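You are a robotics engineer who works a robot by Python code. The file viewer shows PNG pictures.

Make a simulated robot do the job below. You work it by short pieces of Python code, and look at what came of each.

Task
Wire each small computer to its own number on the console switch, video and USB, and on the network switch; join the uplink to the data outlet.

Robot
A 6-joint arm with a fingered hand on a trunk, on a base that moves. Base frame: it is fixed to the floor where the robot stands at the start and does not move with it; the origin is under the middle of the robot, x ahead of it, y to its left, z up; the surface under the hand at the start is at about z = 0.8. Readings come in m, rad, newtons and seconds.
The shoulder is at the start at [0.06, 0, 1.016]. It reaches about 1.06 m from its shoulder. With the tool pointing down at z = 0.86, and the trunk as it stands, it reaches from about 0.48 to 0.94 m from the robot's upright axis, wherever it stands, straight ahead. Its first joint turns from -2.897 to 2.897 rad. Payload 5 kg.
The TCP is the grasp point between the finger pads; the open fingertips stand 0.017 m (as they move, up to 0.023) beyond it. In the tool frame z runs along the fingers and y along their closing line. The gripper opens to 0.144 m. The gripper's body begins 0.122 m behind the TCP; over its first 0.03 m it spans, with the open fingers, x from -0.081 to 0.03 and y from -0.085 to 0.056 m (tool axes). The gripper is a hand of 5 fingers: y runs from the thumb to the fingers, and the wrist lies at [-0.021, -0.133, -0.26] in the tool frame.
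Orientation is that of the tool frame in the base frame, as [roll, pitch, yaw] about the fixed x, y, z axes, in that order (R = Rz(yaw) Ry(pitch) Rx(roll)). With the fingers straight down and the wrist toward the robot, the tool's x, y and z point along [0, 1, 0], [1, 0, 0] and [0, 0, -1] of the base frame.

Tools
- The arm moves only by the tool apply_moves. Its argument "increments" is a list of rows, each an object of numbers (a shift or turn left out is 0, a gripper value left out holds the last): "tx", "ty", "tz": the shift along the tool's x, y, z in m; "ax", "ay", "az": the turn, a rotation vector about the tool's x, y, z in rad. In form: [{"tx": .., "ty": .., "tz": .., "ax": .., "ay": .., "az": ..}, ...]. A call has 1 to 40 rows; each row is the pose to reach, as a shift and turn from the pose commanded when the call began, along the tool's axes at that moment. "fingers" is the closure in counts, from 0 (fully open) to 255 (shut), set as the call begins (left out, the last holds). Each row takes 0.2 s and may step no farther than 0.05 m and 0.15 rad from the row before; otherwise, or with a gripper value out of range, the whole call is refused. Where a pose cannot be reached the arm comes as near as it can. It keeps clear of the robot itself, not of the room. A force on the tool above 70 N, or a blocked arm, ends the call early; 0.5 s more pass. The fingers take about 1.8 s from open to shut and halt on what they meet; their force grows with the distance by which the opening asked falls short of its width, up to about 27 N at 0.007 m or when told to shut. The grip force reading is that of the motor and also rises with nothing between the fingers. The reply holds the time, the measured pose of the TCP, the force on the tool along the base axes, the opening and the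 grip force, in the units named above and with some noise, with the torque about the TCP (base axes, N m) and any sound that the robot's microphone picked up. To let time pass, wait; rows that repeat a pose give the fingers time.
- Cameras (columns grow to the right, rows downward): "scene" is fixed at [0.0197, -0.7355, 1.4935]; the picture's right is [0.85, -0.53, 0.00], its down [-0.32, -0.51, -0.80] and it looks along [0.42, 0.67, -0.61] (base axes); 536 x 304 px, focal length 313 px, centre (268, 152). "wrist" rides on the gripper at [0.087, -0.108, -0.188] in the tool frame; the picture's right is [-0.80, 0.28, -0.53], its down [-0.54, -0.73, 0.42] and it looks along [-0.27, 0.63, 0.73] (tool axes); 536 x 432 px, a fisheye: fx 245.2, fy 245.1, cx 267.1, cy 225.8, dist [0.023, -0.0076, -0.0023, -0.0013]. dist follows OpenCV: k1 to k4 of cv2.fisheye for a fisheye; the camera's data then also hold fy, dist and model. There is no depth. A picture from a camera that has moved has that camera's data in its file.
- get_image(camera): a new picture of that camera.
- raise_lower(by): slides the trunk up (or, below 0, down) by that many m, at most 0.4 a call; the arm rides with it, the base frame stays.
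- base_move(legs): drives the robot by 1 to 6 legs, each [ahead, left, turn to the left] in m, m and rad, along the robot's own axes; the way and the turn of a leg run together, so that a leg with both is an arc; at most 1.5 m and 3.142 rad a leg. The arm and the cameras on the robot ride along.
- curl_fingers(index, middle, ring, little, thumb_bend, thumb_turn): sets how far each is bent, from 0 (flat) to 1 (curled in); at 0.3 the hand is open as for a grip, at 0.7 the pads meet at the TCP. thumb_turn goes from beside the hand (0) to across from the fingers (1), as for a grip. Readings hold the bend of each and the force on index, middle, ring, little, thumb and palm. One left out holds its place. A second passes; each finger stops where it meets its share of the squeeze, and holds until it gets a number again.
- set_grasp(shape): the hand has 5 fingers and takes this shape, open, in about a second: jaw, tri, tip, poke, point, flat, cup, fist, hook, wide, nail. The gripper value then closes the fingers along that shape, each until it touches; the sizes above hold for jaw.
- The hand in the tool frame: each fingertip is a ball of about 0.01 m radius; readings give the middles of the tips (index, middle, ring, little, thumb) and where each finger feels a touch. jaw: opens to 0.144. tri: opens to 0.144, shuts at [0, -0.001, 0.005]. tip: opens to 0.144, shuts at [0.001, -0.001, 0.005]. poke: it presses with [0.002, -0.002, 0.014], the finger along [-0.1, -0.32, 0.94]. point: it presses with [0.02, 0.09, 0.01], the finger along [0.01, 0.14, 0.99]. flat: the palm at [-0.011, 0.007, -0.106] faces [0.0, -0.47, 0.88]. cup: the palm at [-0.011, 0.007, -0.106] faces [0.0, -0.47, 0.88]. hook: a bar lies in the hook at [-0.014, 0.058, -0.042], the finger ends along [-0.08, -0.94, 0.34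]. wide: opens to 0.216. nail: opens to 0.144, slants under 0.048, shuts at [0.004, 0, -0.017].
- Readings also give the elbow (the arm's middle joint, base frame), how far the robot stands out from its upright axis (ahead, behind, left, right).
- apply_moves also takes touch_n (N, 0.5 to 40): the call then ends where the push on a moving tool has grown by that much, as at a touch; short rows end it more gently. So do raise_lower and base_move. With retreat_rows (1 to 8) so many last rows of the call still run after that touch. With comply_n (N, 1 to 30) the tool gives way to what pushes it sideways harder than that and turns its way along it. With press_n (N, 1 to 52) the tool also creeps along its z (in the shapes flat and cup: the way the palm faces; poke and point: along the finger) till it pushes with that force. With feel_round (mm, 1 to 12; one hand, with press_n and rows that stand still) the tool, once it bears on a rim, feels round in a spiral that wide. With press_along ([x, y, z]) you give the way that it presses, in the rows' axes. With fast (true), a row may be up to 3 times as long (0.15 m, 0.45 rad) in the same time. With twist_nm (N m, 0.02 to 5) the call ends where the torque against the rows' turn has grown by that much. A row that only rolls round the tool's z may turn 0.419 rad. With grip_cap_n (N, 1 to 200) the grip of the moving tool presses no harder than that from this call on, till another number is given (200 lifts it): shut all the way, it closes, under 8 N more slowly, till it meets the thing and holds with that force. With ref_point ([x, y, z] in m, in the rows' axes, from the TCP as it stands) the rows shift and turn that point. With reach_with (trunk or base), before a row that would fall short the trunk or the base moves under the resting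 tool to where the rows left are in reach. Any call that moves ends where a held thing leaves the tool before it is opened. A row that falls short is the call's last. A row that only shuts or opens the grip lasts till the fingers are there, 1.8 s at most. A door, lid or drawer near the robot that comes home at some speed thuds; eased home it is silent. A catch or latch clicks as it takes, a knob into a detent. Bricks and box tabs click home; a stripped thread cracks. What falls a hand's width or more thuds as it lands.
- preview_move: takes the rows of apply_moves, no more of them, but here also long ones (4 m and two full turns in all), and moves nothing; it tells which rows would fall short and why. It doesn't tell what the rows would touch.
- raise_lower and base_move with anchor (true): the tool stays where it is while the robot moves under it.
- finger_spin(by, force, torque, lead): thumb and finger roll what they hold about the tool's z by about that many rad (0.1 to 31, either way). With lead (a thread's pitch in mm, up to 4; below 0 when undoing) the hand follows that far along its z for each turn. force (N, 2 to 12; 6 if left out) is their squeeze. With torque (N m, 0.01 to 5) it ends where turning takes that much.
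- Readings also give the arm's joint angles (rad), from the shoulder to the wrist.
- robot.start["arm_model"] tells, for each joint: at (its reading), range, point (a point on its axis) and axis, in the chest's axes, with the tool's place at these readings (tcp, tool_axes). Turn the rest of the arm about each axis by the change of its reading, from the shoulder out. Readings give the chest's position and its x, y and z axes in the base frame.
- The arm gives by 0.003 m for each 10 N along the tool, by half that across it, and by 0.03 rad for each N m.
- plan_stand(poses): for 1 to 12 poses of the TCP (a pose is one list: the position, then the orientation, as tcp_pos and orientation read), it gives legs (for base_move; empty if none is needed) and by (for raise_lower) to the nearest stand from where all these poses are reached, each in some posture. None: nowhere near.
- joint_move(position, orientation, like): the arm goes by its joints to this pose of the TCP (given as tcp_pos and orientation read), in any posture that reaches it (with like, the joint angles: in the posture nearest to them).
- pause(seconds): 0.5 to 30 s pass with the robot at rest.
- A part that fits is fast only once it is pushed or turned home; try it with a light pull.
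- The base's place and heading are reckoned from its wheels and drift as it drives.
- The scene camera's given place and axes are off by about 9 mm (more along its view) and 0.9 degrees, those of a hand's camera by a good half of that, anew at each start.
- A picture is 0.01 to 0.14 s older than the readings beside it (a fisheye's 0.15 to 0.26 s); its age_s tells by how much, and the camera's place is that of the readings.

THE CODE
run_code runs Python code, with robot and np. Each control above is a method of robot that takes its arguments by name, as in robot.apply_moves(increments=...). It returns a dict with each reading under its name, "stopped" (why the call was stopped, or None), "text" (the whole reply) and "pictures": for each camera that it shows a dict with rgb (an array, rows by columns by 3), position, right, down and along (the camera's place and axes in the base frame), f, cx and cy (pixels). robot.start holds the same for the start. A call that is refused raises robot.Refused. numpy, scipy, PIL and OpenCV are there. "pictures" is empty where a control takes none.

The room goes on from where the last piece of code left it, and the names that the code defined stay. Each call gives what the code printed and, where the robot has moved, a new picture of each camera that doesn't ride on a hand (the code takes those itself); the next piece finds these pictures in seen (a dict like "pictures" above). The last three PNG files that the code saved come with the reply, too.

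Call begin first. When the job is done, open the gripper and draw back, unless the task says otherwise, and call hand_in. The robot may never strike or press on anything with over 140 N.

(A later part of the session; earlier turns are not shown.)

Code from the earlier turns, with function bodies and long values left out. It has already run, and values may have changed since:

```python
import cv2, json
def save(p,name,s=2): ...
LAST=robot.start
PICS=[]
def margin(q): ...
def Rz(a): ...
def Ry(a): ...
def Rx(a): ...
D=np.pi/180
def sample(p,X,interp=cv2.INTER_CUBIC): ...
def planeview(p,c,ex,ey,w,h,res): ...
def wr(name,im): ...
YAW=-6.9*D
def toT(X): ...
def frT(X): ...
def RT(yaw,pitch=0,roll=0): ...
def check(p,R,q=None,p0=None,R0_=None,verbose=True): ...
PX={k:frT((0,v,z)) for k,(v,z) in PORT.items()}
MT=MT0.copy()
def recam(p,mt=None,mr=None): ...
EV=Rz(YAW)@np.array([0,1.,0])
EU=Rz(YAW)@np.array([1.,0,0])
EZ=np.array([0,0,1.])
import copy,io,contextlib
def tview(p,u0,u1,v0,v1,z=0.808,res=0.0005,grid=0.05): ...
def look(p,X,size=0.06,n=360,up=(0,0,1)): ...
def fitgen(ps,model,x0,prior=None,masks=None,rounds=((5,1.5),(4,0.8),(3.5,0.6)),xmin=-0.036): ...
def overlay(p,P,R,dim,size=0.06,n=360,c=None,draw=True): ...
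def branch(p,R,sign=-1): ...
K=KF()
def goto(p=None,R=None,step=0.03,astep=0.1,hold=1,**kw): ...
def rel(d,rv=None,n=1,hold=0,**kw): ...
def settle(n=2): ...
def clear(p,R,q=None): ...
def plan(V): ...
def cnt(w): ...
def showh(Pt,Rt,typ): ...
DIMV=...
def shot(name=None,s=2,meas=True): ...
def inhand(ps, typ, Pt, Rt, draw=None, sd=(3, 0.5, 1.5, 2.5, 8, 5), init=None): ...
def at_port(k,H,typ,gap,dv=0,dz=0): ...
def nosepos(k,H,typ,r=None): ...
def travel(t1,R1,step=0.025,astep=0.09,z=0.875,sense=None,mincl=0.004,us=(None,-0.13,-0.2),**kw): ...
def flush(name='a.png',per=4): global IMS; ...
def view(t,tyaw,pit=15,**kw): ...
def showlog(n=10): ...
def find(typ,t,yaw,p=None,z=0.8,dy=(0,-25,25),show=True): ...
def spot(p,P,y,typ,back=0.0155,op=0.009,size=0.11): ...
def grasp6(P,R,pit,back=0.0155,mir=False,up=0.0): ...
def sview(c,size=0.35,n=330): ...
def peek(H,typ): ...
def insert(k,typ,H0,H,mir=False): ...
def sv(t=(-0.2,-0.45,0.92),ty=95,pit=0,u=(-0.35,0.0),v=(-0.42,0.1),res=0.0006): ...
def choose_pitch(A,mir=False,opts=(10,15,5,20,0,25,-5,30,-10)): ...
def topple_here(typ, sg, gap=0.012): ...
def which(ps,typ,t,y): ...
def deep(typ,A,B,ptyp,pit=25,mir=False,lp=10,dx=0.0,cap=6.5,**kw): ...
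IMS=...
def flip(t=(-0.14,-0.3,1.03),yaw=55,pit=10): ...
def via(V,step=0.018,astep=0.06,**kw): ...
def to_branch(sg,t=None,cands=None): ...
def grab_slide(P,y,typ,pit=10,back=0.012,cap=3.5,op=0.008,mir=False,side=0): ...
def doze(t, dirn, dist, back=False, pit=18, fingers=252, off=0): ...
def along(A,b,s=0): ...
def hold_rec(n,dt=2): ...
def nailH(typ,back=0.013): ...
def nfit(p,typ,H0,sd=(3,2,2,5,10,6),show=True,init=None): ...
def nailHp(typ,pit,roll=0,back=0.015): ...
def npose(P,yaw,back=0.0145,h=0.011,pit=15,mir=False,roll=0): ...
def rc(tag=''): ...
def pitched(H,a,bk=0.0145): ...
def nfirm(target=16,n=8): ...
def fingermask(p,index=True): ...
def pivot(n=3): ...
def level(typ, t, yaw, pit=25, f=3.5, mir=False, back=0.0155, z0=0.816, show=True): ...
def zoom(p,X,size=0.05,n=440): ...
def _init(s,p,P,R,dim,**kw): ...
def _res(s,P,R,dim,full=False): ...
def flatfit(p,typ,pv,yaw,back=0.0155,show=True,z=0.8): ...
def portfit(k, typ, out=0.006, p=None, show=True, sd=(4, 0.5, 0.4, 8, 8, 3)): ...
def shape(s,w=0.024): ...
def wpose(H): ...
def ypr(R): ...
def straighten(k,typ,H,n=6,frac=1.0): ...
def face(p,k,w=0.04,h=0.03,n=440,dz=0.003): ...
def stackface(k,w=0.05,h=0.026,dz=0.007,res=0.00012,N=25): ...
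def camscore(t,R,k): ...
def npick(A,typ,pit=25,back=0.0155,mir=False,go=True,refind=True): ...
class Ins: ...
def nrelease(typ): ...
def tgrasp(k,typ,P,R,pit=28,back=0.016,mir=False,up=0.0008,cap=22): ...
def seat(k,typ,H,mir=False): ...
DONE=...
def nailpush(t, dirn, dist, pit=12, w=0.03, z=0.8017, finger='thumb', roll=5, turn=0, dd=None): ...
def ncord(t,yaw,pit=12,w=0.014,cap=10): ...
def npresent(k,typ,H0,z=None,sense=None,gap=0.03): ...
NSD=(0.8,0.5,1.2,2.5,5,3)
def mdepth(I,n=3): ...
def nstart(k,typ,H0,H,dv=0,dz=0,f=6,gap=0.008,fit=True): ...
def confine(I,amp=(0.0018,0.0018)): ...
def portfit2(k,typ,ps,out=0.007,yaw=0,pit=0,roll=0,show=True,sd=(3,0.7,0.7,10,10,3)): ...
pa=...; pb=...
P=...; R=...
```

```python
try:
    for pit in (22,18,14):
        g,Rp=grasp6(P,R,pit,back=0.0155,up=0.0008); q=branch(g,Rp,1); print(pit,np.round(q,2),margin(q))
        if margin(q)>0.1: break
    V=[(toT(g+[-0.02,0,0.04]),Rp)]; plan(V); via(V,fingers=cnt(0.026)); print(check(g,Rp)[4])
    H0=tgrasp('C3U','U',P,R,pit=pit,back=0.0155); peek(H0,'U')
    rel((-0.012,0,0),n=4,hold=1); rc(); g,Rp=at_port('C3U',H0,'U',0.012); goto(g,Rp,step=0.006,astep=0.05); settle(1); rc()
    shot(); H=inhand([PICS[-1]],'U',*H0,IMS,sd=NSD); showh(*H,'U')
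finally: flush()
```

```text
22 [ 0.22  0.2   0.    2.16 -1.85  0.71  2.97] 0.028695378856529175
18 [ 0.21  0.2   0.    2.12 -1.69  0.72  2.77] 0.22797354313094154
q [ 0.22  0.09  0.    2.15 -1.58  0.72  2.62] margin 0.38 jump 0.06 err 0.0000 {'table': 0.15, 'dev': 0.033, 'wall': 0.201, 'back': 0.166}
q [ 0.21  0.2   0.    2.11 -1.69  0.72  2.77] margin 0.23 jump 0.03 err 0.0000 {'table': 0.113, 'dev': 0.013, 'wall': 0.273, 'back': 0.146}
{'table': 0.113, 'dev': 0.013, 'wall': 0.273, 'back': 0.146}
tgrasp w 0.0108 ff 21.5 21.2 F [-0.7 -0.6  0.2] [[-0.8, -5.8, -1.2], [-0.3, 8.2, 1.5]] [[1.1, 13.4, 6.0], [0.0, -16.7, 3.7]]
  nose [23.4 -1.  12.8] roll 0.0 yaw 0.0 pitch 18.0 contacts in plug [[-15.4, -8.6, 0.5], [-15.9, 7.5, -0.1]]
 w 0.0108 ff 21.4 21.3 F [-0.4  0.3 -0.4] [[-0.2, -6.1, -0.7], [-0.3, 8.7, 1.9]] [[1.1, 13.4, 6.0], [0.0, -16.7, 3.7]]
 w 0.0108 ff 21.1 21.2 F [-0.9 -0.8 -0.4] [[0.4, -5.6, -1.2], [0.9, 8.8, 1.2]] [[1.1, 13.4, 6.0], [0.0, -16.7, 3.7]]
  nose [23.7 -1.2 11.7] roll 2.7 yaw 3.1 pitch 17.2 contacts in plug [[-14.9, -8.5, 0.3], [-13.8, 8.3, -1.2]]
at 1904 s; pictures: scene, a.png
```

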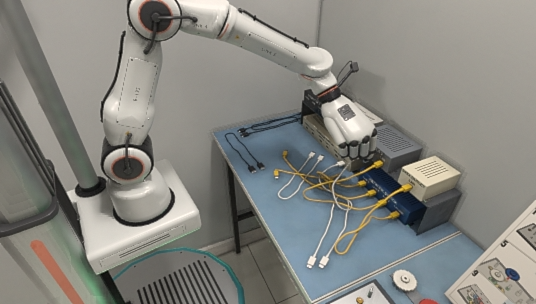

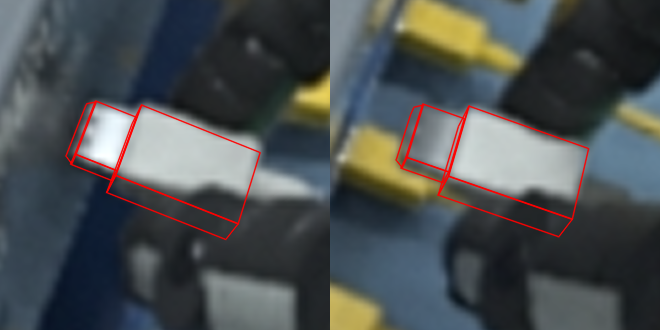

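```python
def drive(I,fs=(9,14,18,21)):
    for f in fs:
        I.press(f,step=0.0012,v=False); I.say('drive '+str(np.round(nosepos(I.k,I.H,I.typ),1)))
        if I.snap: break
    if not I.snap: peek(I.H,I.typ); rc()
    return I.snap
def goto(p=None,R=None,step=0.03,astep=0.1,hold=1,_g=goto,**kw):
    if kw.get('meas') is False:
        with contextlib.redirect_stdout(io.StringIO()) as o: r=_g(p,R,step,astep,hold,**kw)
        if r['stopped']: print(o.getvalue()[:200])
        return r
    return _g(p,R,step,astep,hold,**kw)
try:
    I=nstart('C3U','U',H0,H)
    if I.depth()>2.0 and drive(I): seat('C3U','U',I.H); DONE.append('C3U')
finally: flush()
```

```text
nose [23.5 -1.7 11.2] roll 2.9 yaw 3.6 pitch 17.0 contacts in plug [[-15.1, -7.5, -0.4], [-14.9, 8.0, -1.5]]
 x [-0.5  0.   0. ] a [0. 0. 0.] F [ 0.2  0.1 -0.2] d -0.4 ff 21.1 21.1
 x [0.7 0.  0. ] a [0. 0. 0.] F [-0.7 -0.3  0.1] d 0.4 ff 21.3 21.1
 x [1.9 0.  0. ] a [0. 0. 0.] F [-1.3 -0.2  0.2] d 1.3 ff 21.4 21.1
 x [3.1 0.  0. ] a [0. 0. 0.] F [-2.7 -1.  -0.4] d 1.9 ff 21.6 20.8
 x [ 4.3 -0.3  0. ] a [0. 0. 0.] F [-3.9 -1.   0.3] d 2.6 ff 21.4 21.0
 x [ 5.3 -0.6  0. ] a [0. 0. 0.] F [-4.7 -0.3  1. ] d 3.2 ff 21.4 21.7
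 x [ 5.9 -0.6  0.3] a [0. 0. 0.] F [-5.9  0.5 -0.2] d 3.2 ff 21.1 21.9
nose [2.3 0.3 0. ]
 w 0.0108 ff 21.2 21.8 F [-5.3  0.7  0.5] [[0.1, -5.2, -0.3], [1.7, 8.5, 0.6]] [[1.1, 13.4, 6.0], [-1.4, -16.3, 3.6]]
drive [4.9 0.  0.1] x [ 8.3 -0.6  0.3] a [0. 0. 0.] F [-8.6  0.5 -0.2] d 4.4 ff 21.3 21.6
HEARD ['heard: snap']
drive [ 7.4 -0.3 -0.5] x [14.  -0.3  0.1] a [0. 0. 0.] F [-9.7  0.   0.1] d 9.6 ff 21.4 21.2
home [ 9.7  0.5 -0.8] [-13.    1.8  -0.4] []
pull [ 7.  -0.5 -0.2] [ 3.7  1.6 -1. ]
portfit C3U gap 0.6 [ 0.4 -0.1] ypr [-0.   0.6  0.4] [np.float64(0.277)]
at 1931 s; pictures: scene, a.png
```

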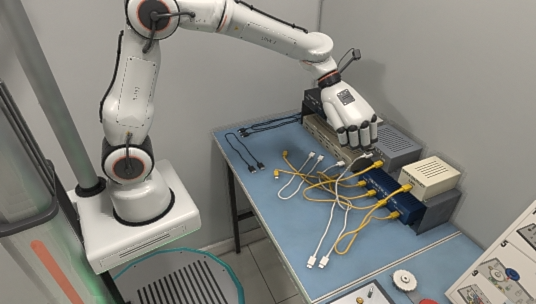

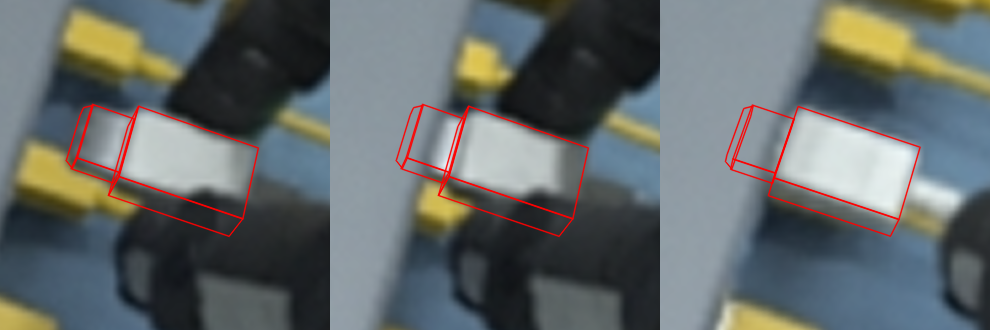

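```python
try:
    rel((-0.06,0,0.02),n=3); travel((-0.2,-0.06,0.93),RT(0,15),z=0.98); p=view((-0.275,-0.04),-70,15,z=0.9); A1=find('V',(-0.261,-0.086+0.0),-86,p,show=False)
    wr('b.png',tview(p,-0.35,0.0,-0.25,0.27,res=0.0006,z=0.804)); save(p,'c.png')
finally: flush()
```

```text
find V [-0.2592 -0.0657  0.8047] yaw -104.7 [0.17]
at 1941 s; pictures: scene, b.png, c.png
```

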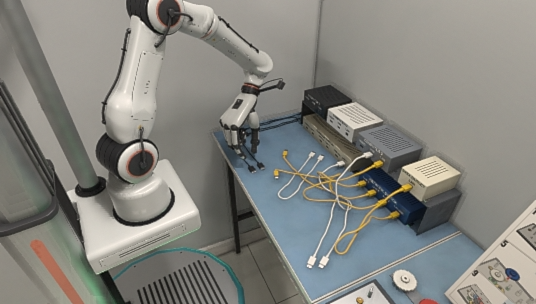

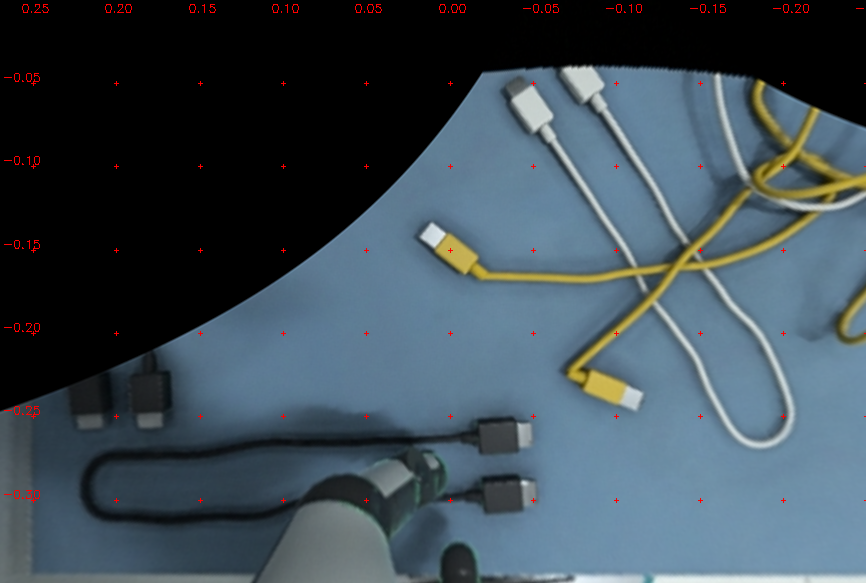

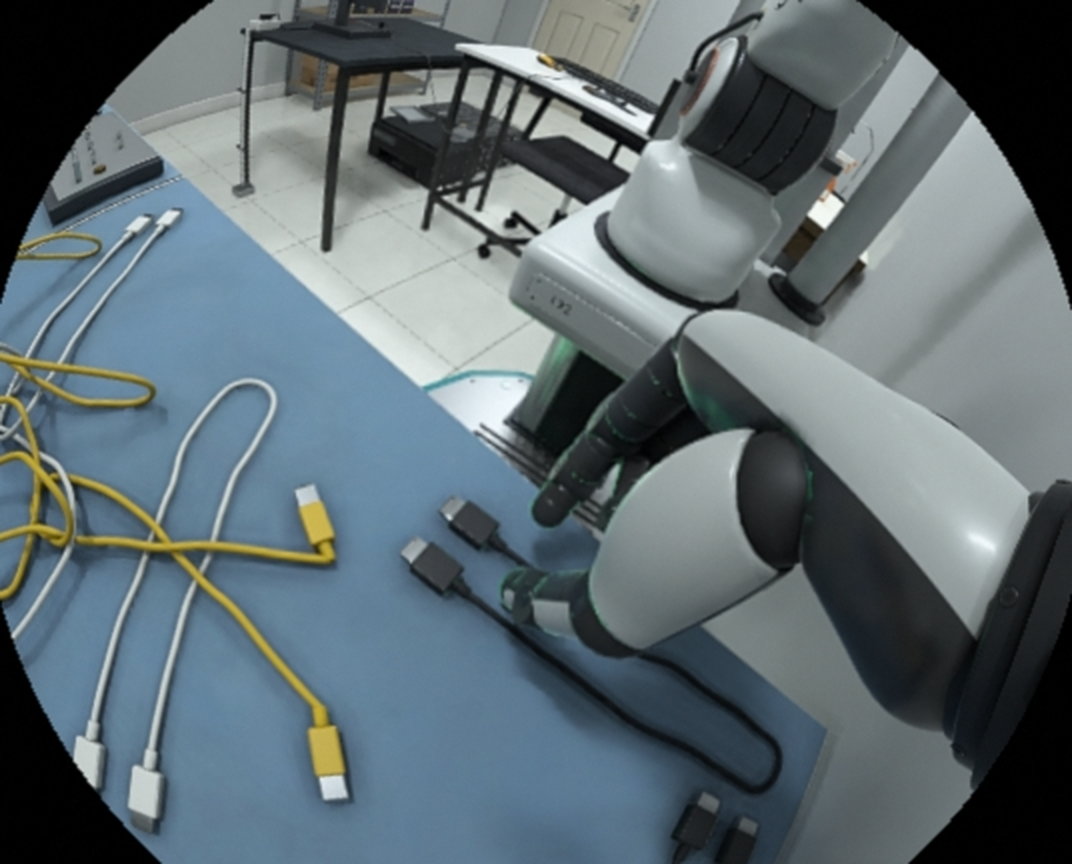

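```python
def crelease(up=0.04): rel((0,0,0),hold=3,fingers=cnt(0.016)); rel((0,0,up),n=4)
try:
    ncord((-0.2645,0.018),-88); rel((0.038,0.0,0.001),n=6); rel((0.0,0.025,0),n=5,hold=1); crelease()
    p=view((-0.23,-0.015),-75,20); A=find('V',(-0.232,-0.015),-95,p); spot(p,*A,'V'); wr('b.png',tview(p,-0.35,-0.1,-0.15,0.15,res=0.0004,z=0.804))
finally: flush()
```

```text
ball h 11.9
cord w 0.0 ff 0.1 5.3 F [-1.3  1.2  5.6] None [[6.3, 7.5, -15.4], [4.1, -11.0, -18.5]]
cord up w 0.0 ff 0.0 0.2 F [ 0.4 -0.3 -0.3] None [[4.7, 7.7, -15.7], [3.2, -11.0, -16.6]]
find V [-0.2369 -0.0119  0.8047] yaw -114.9 [0.11]
at 1972 s; pictures: scene, b.png, a.png
```

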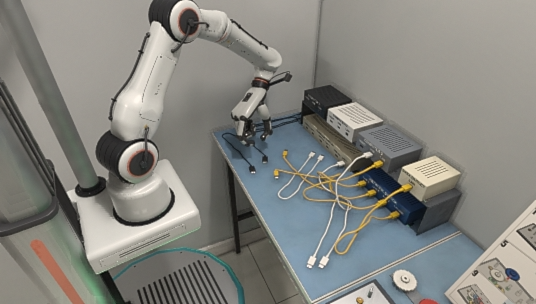

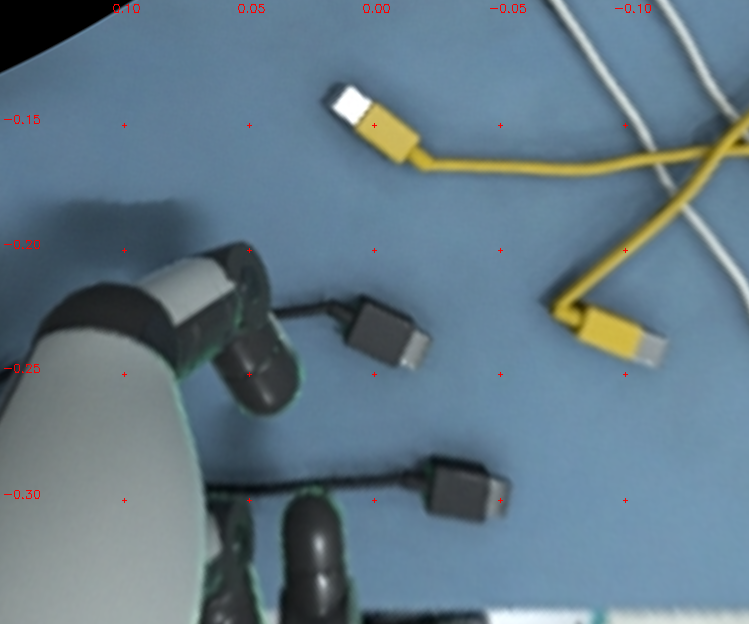

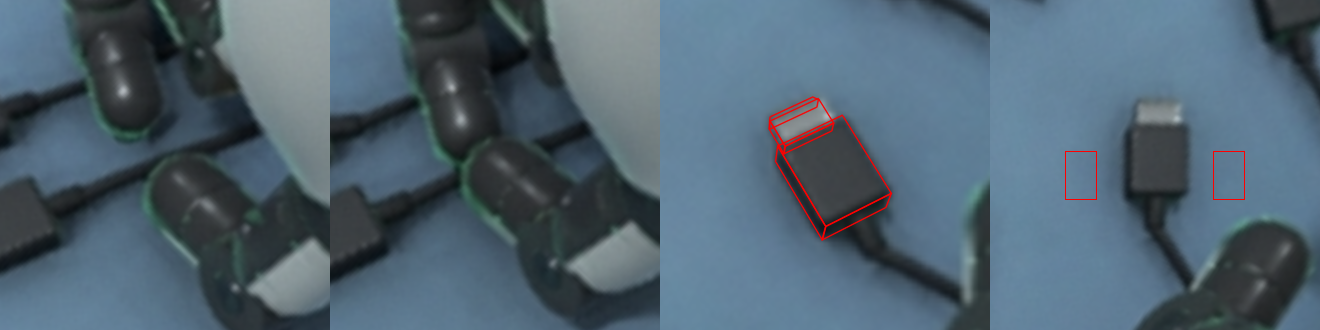

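```python
def reachok(A,pit=25,mir=False,sg=None):
    g,Rp=npose(*A,pit=pit,mir=mir); q=branch(g,Rp,sg or np.sign(LAST['joint angles'][5])); print('reach',pit,None if q is None else (np.round(q,2),round(margin(q),2),{a:float(b) for a,b in clear(g+[0,0,0.02],Rp,q).items()})); return q is not None and margin(q)>0.06
try:
    assert reachok(A); H0=npick(A,'V'); rel((0,0,0.012),n=3,hold=1); rc('lift'); rel((0,0,0.03),n=3)
    H=npresent('KV3','V',H0,z=0.865,sense=1); save(PICS[-1],'b.png')
finally: flush()
```

```text
reach 25 (array([-0.11,  0.73,  0.  ,  1.53, -0.55,  2.  , -3.03]), np.float64(-0.02), {'table': 0.001, 'dev': 0.009, 'wall': 0.121, 'back': 0.131})
Traceback (most recent call last):
  File "code186", line 4, in <module>
    assert reachok(A); H0=npick(A,'V'); rel((0,0,0.012),n=3,hold=1); rc('lift'); rel((0,0,0.03),n=3)
           ~~~~~~~^^^
AssertionError
at 1972 s; pictures: none, as the robot has not moved
```

```python
for y in (-115,-108,-102):
    for pit in (25,20,15): print(y,end=' '); reachok((A[0],y),pit)
print(np.round(LAST['joint angles'],2))
```

```text
-115 reach 25 (array([-0.11,  0.73,  0.  ,  1.53, -0.55,  2.  , -3.02]), np.float64(-0.02), {'table': 0.001, 'dev': 0.009, 'wall': 0.121, 'back': 0.131})
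-115 reach 20 (array([-0.08,  0.69,  0.  ,  1.58, -0.48,  1.93, -3.06]), np.float64(-0.06), {'table': 0.0, 'dev': 0.02, 'wall': 0.137, 'back': 0.139})
-115 reach 15 (array([-0.06,  0.65,  0.  ,  1.62, -0.41,  1.87, -3.1 ]), np.float64(-0.1), {'table': -0.0, 'dev': 0.031, 'wall': 0.152, 'back': 0.147})
-108 reach 25 (array([-0.15,  0.72,  0.  ,  1.55, -0.61,  2.  , -3.09]), np.float64(-0.08), {'table': 0.001, 'dev': 0.019, 'wall': 0.101, 'back': 0.141})
-108 reach 20 (array([-0.12,  0.68,  0.  ,  1.59, -0.54,  1.94, -3.12]), np.float64(-0.12), {'table': 0.0, 'dev': 0.028, 'wall': 0.118, 'back': 0.146})
-108 reach 15 (array([-0.09,  0.64,  0.  ,  1.63, -0.47,  1.88,  3.11]), np.float64(-0.11), {'table': -0.0, 'dev': 0.037, 'wall': 0.135, 'back': 0.153})
-102 reach 25 (array([-0.18,  0.71,  0.  ,  1.57, -0.65,  1.99, -3.14]), np.float64(-0.13), {'table': 0.001, 'dev': 0.03, 'wall': 0.085, 'back': 0.151})
-102 reach 20 (array([-0.15,  0.67,  0.  ,  1.6 , -0.59,  1.93,  3.1 ]), np.float64(-0.1), {'table': 0.0, 'dev': 0.037, 'wall': 0.102, 'back': 0.155})
-102 reach 15 (array([-0.12,  0.64,  0.  ,  1.64, -0.52,  1.88,  3.05]), np.float64(-0.05), {'table': -0.0, 'dev': 0.043, 'wall': 0.12, 'back': 0.159})
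[-0.34  0.53  0.    1.67 -0.82  2.02  2.83]
at 1972 s; pictures: none, as the robot has not moved
```

```python
try:
    nailpush((-0.257,-0.0135),15,0.028,finger='index',roll=8,w=0.03); p=view((-0.225,-0.01),-65,20); A=find('V',(-0.222,-0.012),-70,p); spot(p,*A,'V'); reachok(A)
finally: flush()
```

```text
other nail higher by 5.2
STOP stopped in row 6: the force on the tool changed by as much as was asked; the commanded pose now lies on the row's line, as far along as the tool got
pushed T [-0.2104 -0.0006  0.8038] F [ 0.3  0.8 -0.2] w 0.0318 ff [0.0, 0.0] tips [[2.8, 26.4, -16.8], [2.6, -27.8, -17.5]] touch None 
NO ROUTE [-0.246   0.0351  0.85  ] (np.float64(-64.99999999999999), np.float64(19.999999999999996))
Traceback (most recent call last):
  File "code188", line 2, in <module>
    nailpush((-0.257,-0.0135),15,0.028,finger='index',roll=8,w=0.03); p=view((-0.225,-0.01),-65,20); A=find('V',(-0.222,-0.012),-70,p); spot(p,*A,'V'); reachok(A)
                                                                        ~~~~^^^^^^^^^^^^^^^^^^^^^^^
  File "code46", line 24, in view
    travel(*viewpose(t,tyaw,pit),fingers=cnt(0.025),**kw); settle(1); return shot()
    ~~~~~~^^^^^^^^^^^^^^^^^^^^^^^^^^^^^^^^^^^^^^^^^^^^^^^
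  File "code44", line 41, in travel
    if ps is None: print('NO ROUTE',t1,yp(R1)); raise RuntimeError('no route')
                                                ^^^^^^^^^^^^^^^^^^^^^^^^^^^^^^
RuntimeError: no route
at 1981 s; pictures: scene, a.png
```

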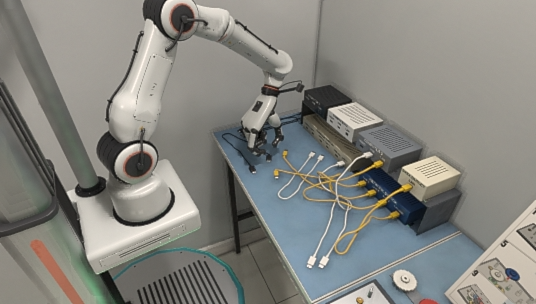

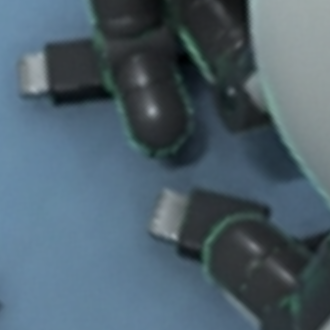

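```python
rel((0,0,0.015),n=2); print(check(frT((-0.246,0.035,0.85)),RT(-65,20))[4]); showlog(14)
p=shot('c.png'); wr('b.png',tview(p,-0.35,-0.1,-0.15,0.15,res=0.0004,z=0.804))
```

```text
q [-0.39  0.49  0.    1.74 -0.86  1.95  2.78] margin 0.21 jump 0.03 err 0.0000 {'table': 0.033, 'dev': 0.129, 'wall': -0.001, 'back': 0.217}
{'table': 0.033, 'dev': 0.129, 'wall': -0.001, 'back': 0.217}
1966.5 [-227.4   40.8  795.6] [0.1 0.2 0.3] [0. 0. 0.] [-0.1 -0.1  0.1] 0.0 0.1 1.0152 {'fingers': 225} []
1967.9 [-227.4   40.8  835.6] [-0.9  0.9  0.4] [-0.3  0.3  0.2] [0.6 0.7 0.4] 0.0 0.0 1.0151 {} []
1970.0 [-242.9   33.   850. ] [1.4 0.3 0.5] [0.7 0.2 0.3] [-0.5  0.4 -0.6] 0.0 0.1 1.0152 {'fingers': 208} []
1970.4 [-242.2   33.2  851.8] [-0.1  0.3  0.6] [-0.   0.1  0.2] [ 0.6  0.3 -0.1] 0.0 0.0 1.0152 {} []
1971.0 [-242.2   33.3  850.5] [0.6 0.4 0.3] [0.2 0.1 0.1] [-0.5  0.2 -0.9] 0.0 0.0 1.0152 {} []
1972.7 [-242.1   33.4  850.8] [0.5 0.3 0.1] [0. 0. 0.] [ 0.3  0.3 -0.1] 0.1 0.0 1.0152 {'fingers': 199} []
1974.1 [-237.2   -6.9  827.6] [ 0.5 -1.  -0.4] [ 0.3 -0.4 -0.2] [-0.2 -0.  -0.1] 0.0 0.1 1.0152 {} []
1974.5 [-237.    -7.4  828.9] [-0.6  1.2  0.4] [-0.2  0.4  0.2] [-0.3 -0.1  0.2] 0.0 0.1 1.0152 {} []
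1975.0 [-237.1   -7.   827.5] [-0.9 -1.  -1. ] [-0.2 -0.2 -0.3] [-0.5 -0.2  0.3] 0.1 0.0 1.0151 {} []
1976.8 [-237.2   -6.9  797.6] [-0.9 -0.1  6.4] [-0.9 -0.1  6.4] [-0.2  1.7  0.5] 0.0 0.0 1.0151 {'touch_n': 3} []
1979.3 [-211.5    0.4  804.3] [ 1.1 -1.  -0.5] [ 0.5 -0.4 -0.2] [ 0.3  0.8 -0.2] 0.0 0.0 1.0152 {'touch_n': 6} []
1980.0 [-213.9   -0.8  804. ] [1.2 0.2 0.4] [0.4 0.1 0.1] [ 0.7 -0.2 -1. ] 0.0 0.0 1.0152 {} []
1981.0 [-213.5   -0.7  834.2] [ 1.  -0.8 -0.3] [ 0.3 -0.3 -0.1] [-1.   1.   0.4] 0.1 0.1 1.0151 {} []
1982.0 [-213.2   -1.   849.1] [0.6 0.4 0. ] [0.2 0.1 0. ] [-0.2 -0.5 -1. ] 0.0 0.0 1.0152 {} []
at 1983 s; pictures: scene, c.png, b.png
```

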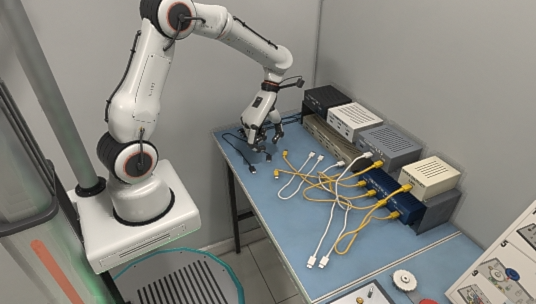

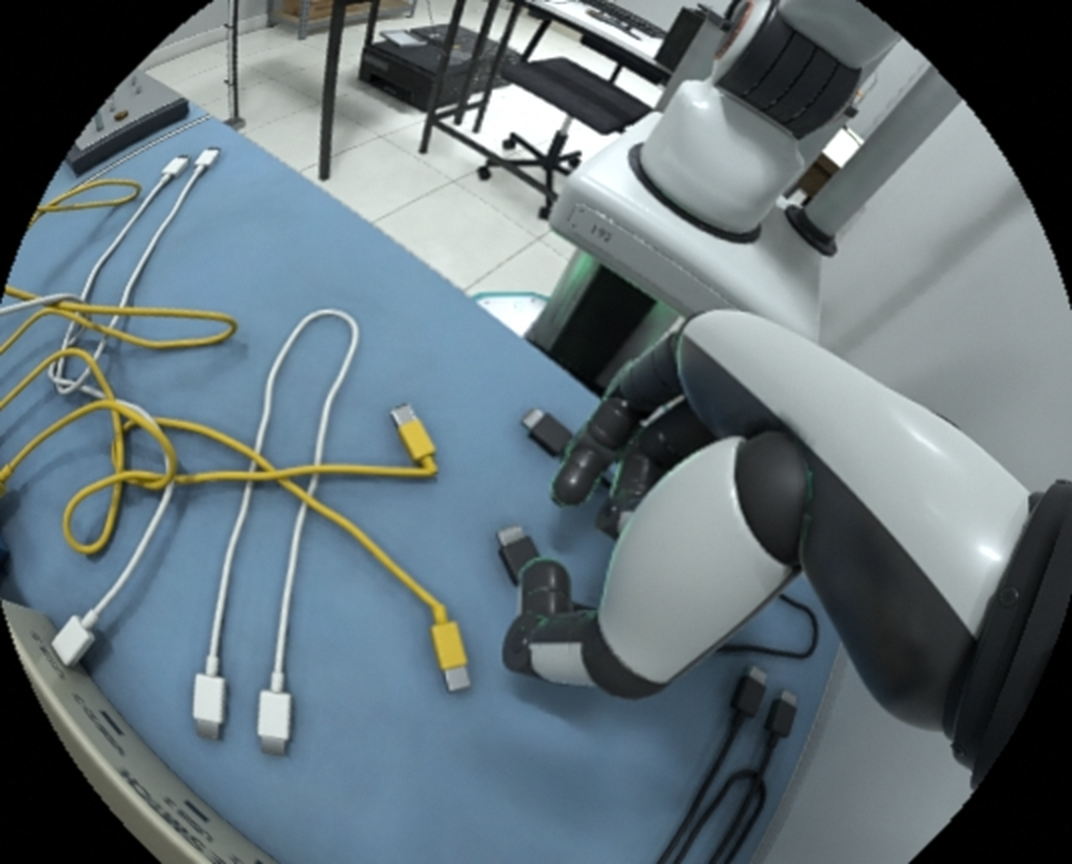

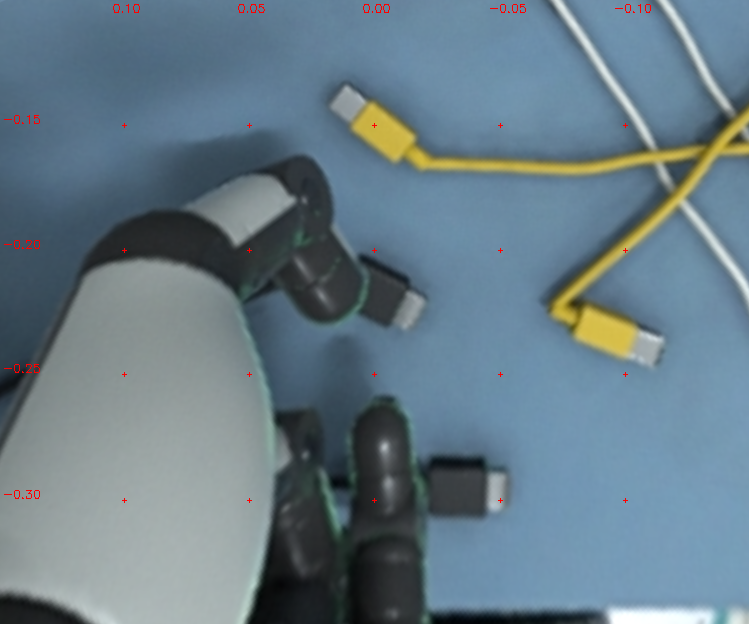

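```python
A=find('V',(-0.2215,-0.0105),-118,p); flush()
for pit in (10,20,30): reachok(A,pit,mir=True)
for pit in (0,10,25): reachok(A,pit,sg=-1)
for t,y in (((-0.17,-0.06),-30),((-0.17,-0.06),-60),((-0.19,-0.03),-45)):
    print(t,y); reachok((frT((*t,0.804)),y),20,mir=True); reachok((frT((*t,0.804)),y),25)
```

```text
find V [-0.2211 -0.0102  0.8047] yaw -117.3 [0.04]
reach 10 (array([-0.34,  0.13,  0.  ,  2.37, -1.33,  0.79,  1.59]), np.float64(0.2), {'table': 0.001, 'dev': 0.147, 'wall': 0.083, 'back': 0.28})
reach 20 (array([-0.4 ,  0.22,  0.  ,  2.27, -1.31,  1.  ,  1.42]), np.float64(0.3), {'table': 0.003, 'dev': 0.14, 'wall': 0.061, 'back': 0.273})
reach 30 (array([-0.45,  0.33,  0.  ,  2.16, -1.34,  1.2 ,  1.26]), np.float64(0.4), {'table': 0.005, 'dev': 0.134, 'wall': 0.042, 'back': 0.267})
reach 0 (array([ 0.04,  0.58,  0.  ,  1.69, -2.28, -1.74,  0.95]), np.float64(0.58), {'table': 0.0, 'dev': 0.045, 'wall': 0.171, 'back': 0.158})
reach 10 (array([-0.02,  0.65,  0.  ,  1.6 , -2.32, -1.84,  1.17]), np.float64(0.54), {'table': -0.0, 'dev': 0.023, 'wall': 0.158, 'back': 0.138})
reach 25 (array([-0.09,  0.77,  0.  ,  1.45, -2.33, -2.05,  1.49]), np.float64(0.54), {'table': 0.001, 'dev': -0.016, 'wall': 0.14, 'back': 0.109})
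(-0.17, -0.06) -30
reach 20 (array([ 0.29,  0.13,  0.  ,  2.4 ,  1.32,  0.57, -2.78]), np.float64(0.16), {'table': 0.003, 'dev': 0.115, 'wall': 0.242, 'back': 0.248})
reach 25 (array([-0.33,  0.44,  0.  ,  2.03, -1.13,  1.4 ,  2.76]), np.float64(0.24), {'table': 0.001, 'dev': 0.107, 'wall': 0.074, 'back': 0.229})
(-0.17, -0.06) -60
reach 20 (array([0.07, 0.07, 0.  , 2.48, 2.91, 0.15, 2.73]), np.float64(-0.04), {'table': 0.003, 'dev': 0.112, 'wall': 0.217, 'back': 0.245})
reach 25 (array([-0.26,  0.63,  0.  ,  1.7 , -0.98,  1.76,  2.8 ]), np.float64(0.2), {'table': 0.001, 'dev': 0.068, 'wall': 0.064, 'back': 0.186})
(-0.19, -0.03) -45
reach 20 (array([ 0.09,  0.03,  0.  ,  2.52,  1.95,  0.28, -2.9 ]), np.float64(0.05), {'table': 0.003, 'dev': 0.132, 'wall': 0.207, 'back': 0.265})
reach 25 (array([-0.37,  0.53,  0.  ,  1.88, -1.01,  1.61,  2.81]), np.float64(0.19), {'table': 0.001, 'dev': 0.103, 'wall': 0.032, 'back': 0.225})
at 1983 s; pictures: a.png
```

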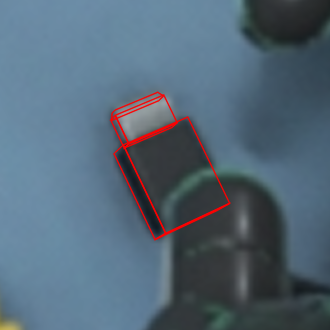

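```python
try:
    travel((-0.2,0.0,0.87),RT(-75,5),z=0.87); rel((-0.02,0.05,0),n=3,hold=1); p=shot(); wr('b.png',tview(p,-0.33,-0.13,-0.06,0.16,res=0.0004,z=0.803,grid=0.02)); print(toT(A[0]-Rz(YAW+A[1]*D)@[0.034,0,0]))
finally: flush()
```

```text
[-0.2055  0.02    0.8047]
at 1985 s; pictures: scene, b.png
```

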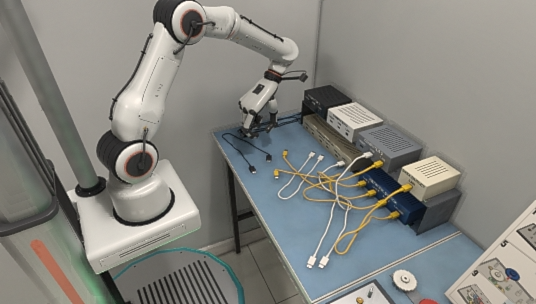

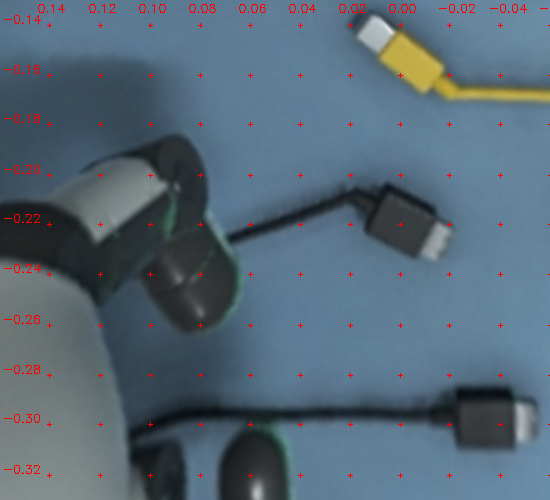

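```python
try:
    ncord((-0.2155,0.04),-70,pit=10); rel((0,0,0.02),n=4,hold=2); p=shot(); IMS.append(look(p,K.p+K.R@[0.03,0,-0.005],0.1,330)); sview((-0.21,0.02,0.82),0.15)
finally: flush()
```

```text
ball h 11.2
cord w 0.0002 ff 2.6 0.7 F [-0.4  1.   3.3] [[-3.9, -4.9, 9.0], [-5.3, 7.1, 11.7]] [[6.6, 8.6, -15.2], [4.3, -9.7, -18.5]]
cord up w 0.0002 ff 0.0 0.0 F [ 0.9 -0.7 -0.1] None [[4.6, 8.3, -15.2], [2.8, -10.9, -16.4]]
at 2003 s; pictures: scene, a.png
```

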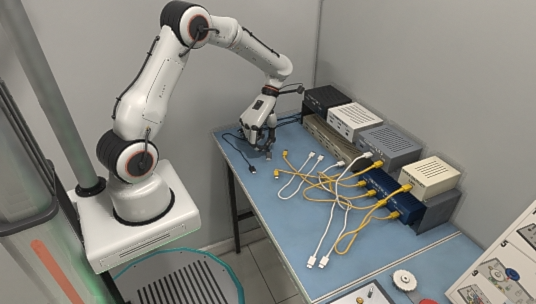

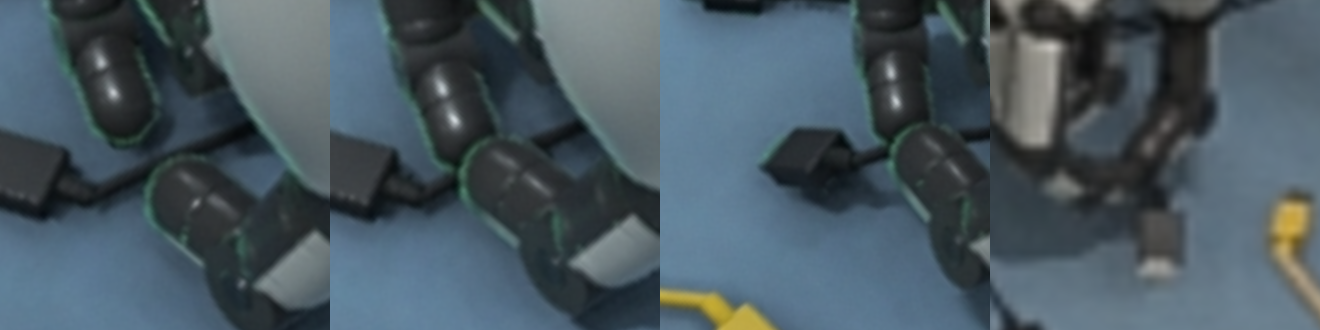

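```python
CP=np.array([0.003,-0.001,-0.009])   # the pinched cord in the tool frame
def cpose(t,yaw,z,pit=10): R=RT(yaw,pit); return frT((t[0],t[1],z))-R@CP,R
def clay(t,yaw,s=0.022,pit=10,run=0.07,ztop=0.858,extra=None,sense=None,tyaw=None):
    # lay the dangling plug down so that its shoulder ends at t with this heading; s: cord between pinch and boot
    d=np.array([np.cos(yaw*D),np.sin(yaw*D)]); e=np.array(t)-d*(0.034+s); ty=yaw if tyaw is None else tyaw
    g,R=cpose(e+d*run,ty,ztop,pit); travel(toT(g),R,z=toT(g)[2],step=0.015,astep=0.07,sense=sense,mincl=0.003); rel((0,0,0),hold=3)
    ps=[cpose(e+d*run*a,ty,z,pit) for a,z in ((0.93,0.846),(0.82,0.836),(0.68,0.826),(0.52,0.817),(0.36,0.81),(0.18,0.806),(0,0.805))]
    for g,R in ps: goto(g,R,step=0.006,hold=0)
    rel((0,0,0),hold=2); IMS.append(look(shot(),frT((t[0],t[1],0.805)),0.12,330)); crelease()
try:
    rel((-0.005,-0.005,0.03),n=4,hold=2); IMS.append(look(shot(),K.p+K.R@[0.02,0,0.005],0.1,330))
    clay((-0.236,-0.027),-60,run=0.06); p=shot(); A=find('V',(-0.236,-0.027),-60,p); spot(p,*A,'V'); reachok(A); wr('b.png',tview(p,-0.35,-0.1,-0.15,0.15,res=0.0004,z=0.804))
finally: flush()
```

```text
find V [-0.2388 -0.0224  0.8047] yaw -48.3 [0.15]
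reach 25 (array([-0.42,  0.47,  0.  ,  1.98, -0.95,  1.61,  2.89]), np.float64(0.11), {'table': 0.001, 'dev': 0.145, 'wall': 0.024, 'back': 0.269})
at 2019 s; pictures: scene, b.png, a.png
```

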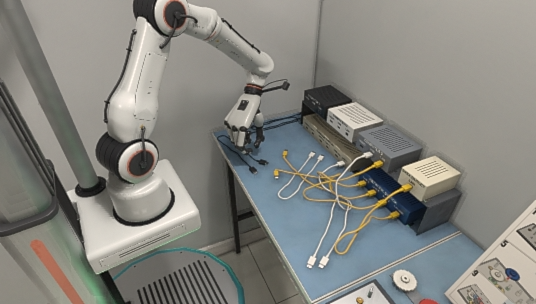

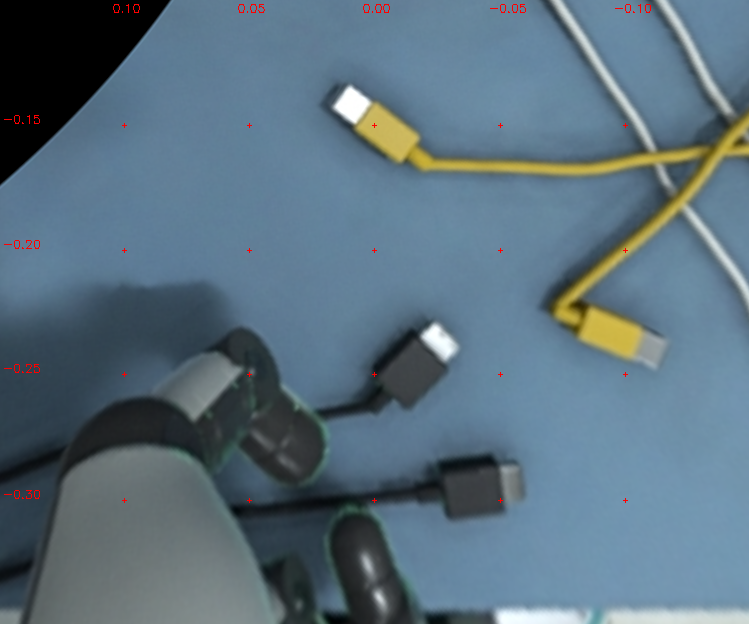

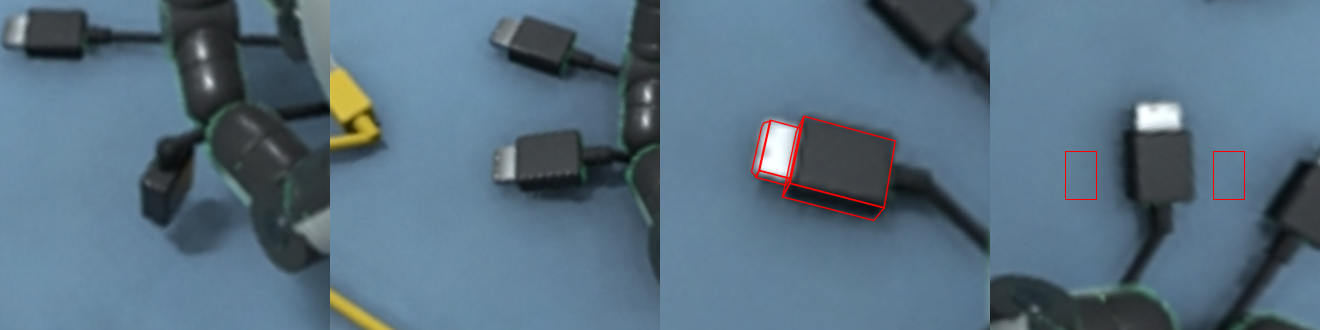

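```python
try:
    H0=npick(A,'V'); rel((0,0,0.012),n=3,hold=1); rc('lift'); rel((0,0,0.03),n=3)
    H=npresent('KV3','V',H0,z=0.865,sense=1); save(PICS[-1],'b.png')
finally: flush()
```

```text
find V [-0.2382 -0.0226  0.8047] yaw -45.2 [0.13]
ball h 17.0
down w 0.0305 ff 4.5 0.0 F [ 1.8 -1.3  4.3] None [[2.6, 25.2, -16.0], [3.6, -27.2, -17.6]]
Traceback (most recent call last):
  File "code194", line 2, in <module>
    H0=npick(A,'V'); rel((0,0,0.012),n=3,hold=1); rc('lift'); rel((0,0,0.03),n=3)
  File "code160", line 11, in npick
    if h>0.0148: shot('b.png'); rel((0,0,0.025),n=3); raise RuntimeError('landed high')
                                                      ^^^^^^^^^^^^^^^^^^^^^^^^^^^^^^^^^
RuntimeError: landed high
at 2027 s; pictures: scene, b.png, a.png
```

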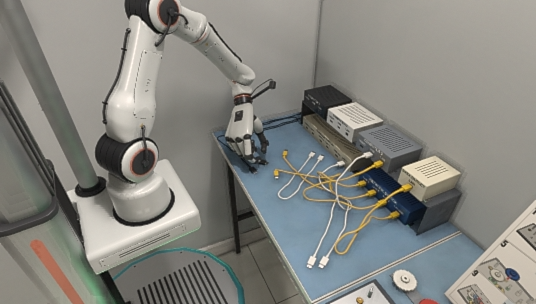

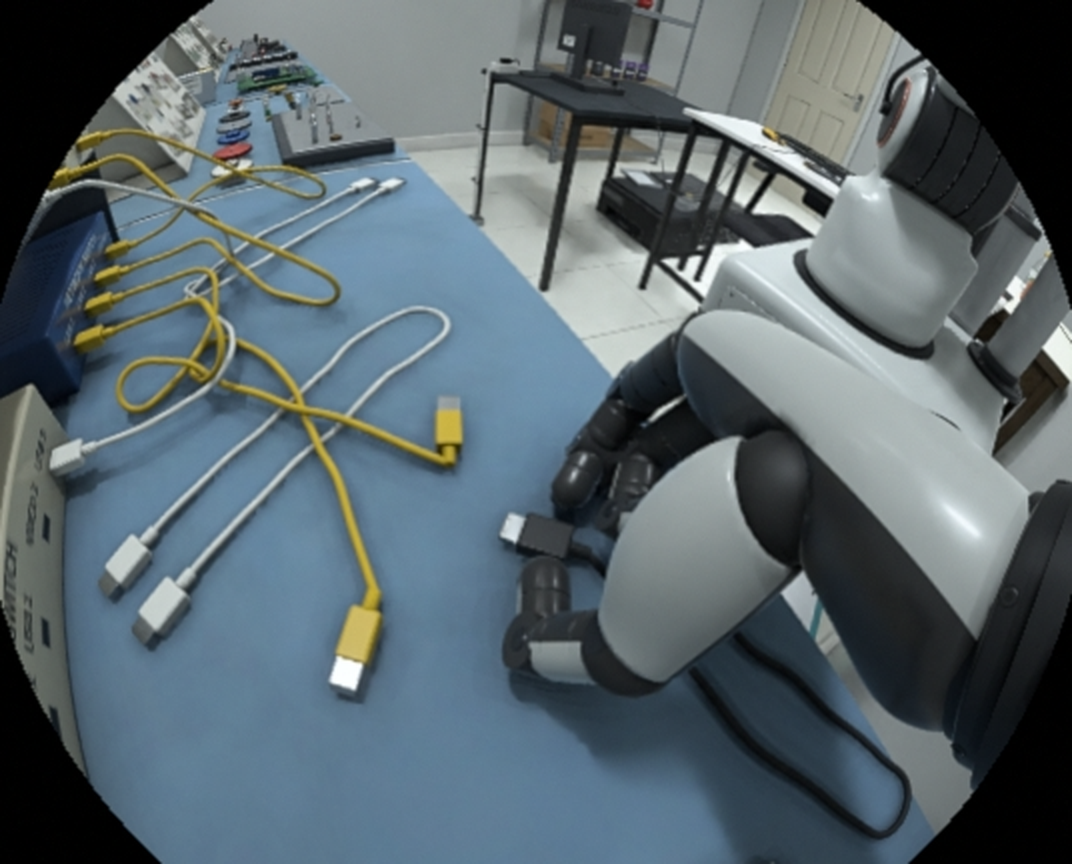

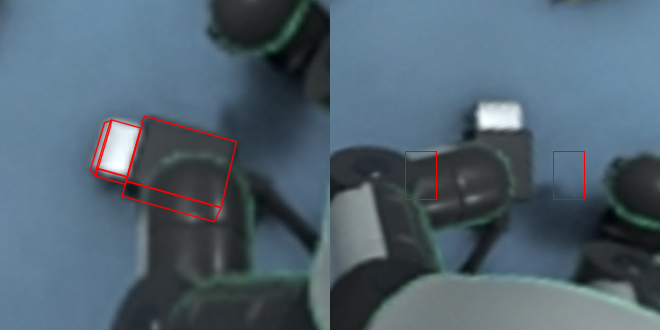

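```python
def tracecord(p,t,yaw,L=0.022,dark=True,span=70,z=0.802,show=True):
    # follow the cord from the boot's end t; yaw: the plug's heading. Returns a point L behind and the heading there
    best=[]
    for a in np.arange(-span,span+1,3.0):
        d=-np.array([np.cos((yaw+a)*D),np.sin((yaw+a)*D)]); n=np.array([-d[1],d[0]])
        for o in (-0.002,-0.001,0,0.001,0.002):
            s=np.linspace(0.006,L+0.012,14); P=np.array(t)+n*o+s[:,None]*d
            def val(Q): return sample(p,np.array([frT((q[0],q[1],z)) for q in Q])).astype(float).reshape(-1,3)
            c=val(P); b=(val(P+n*0.005)+val(P-n*0.005))/2; sc=np.linalg.norm((c-b).mean(0)); best.append((sc,a,o))
    sc,a,o=max(best); d=-np.array([np.cos((yaw+a)*D),np.sin((yaw+a)*D)]); n=np.array([-d[1],d[0]]); q=np.array(t)+n*o+d*L
    print('cord at',np.round(q,4),'heading %.0f score %.0f'%(yaw+a,sc))
    if show:
        im=planeview(recam(p),frT((q[0],q[1],z)),-EV,-EU,0.12,0.12,0.12/330*0.9999).copy(); cv2.drawMarker(im,(165,165),(255,0,0),cv2.MARKER_CROSS,8); cv2.line(im,(165,165),(int(165-d[1]*60),int(165-d[0]*60)),(0,255,0),1); IMS.append(im)
    return q,yaw+a
def bootend(A): return toT(A[0]-Rz(YAW+A[1]*D)@[0.0335,0,0])[:2]
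try:
    travel((-0.26,0.06,0.87),RT(-75,3),z=0.86); p=shot(); A=find('V',(-0.238,-0.0226),-46,p); q,y=tracecord(p,bootend(A),A[1])
finally: flush()
```

```text
find V [-0.2386 -0.0227  0.8047] yaw -47.9 [0.13]
cord at [-0.2672  0.0234] heading -79 score 133
at 2030 s; pictures: scene, a.png
```

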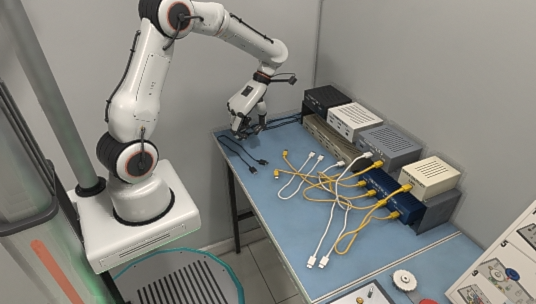

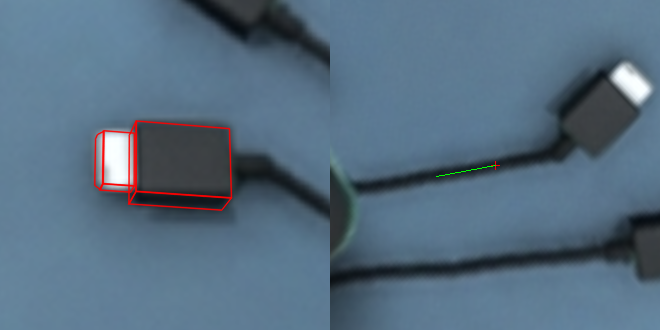

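```python
try:
    ncord(q,y,pit=10); rel((0,0,0.05),n=6,hold=1)
    clay((-0.06,0.04),-10,run=0.055,sense=1); rel((-0.02,0,0.005),hold=1); p=shot('c.png'); A=find('V',(-0.06,0.04),-10,p); spot(p,*A,'V'); reachok(A)
finally: flush()
```

```text
ball h 11.2
cord w 0.0001 ff 1.9 1.8 F [-0.8  1.2  3.7] [[-3.7, -4.8, 8.2], [-6.5, 8.7, 11.9]] [[5.9, 7.6, -14.5], [4.2, -11.4, -18.5]]
cord up w 0.0001 ff 0.0 0.1 F [ 0.1  0.3 -0.7] None [[4.9, 7.5, -15.3], [3.3, -11.0, -16.6]]
find V [-0.0637  0.0425  0.8047] yaw 33.2 [0.18]
reach 25 (array([-0.26,  0.35,  0.  ,  2.18, -1.64,  0.64,  2.66]), np.float64(0.34), {'table': 0.001, 'dev': 0.046, 'wall': 0.108, 'back': 0.179})
at 2066 s; pictures: scene, c.png, a.png
```

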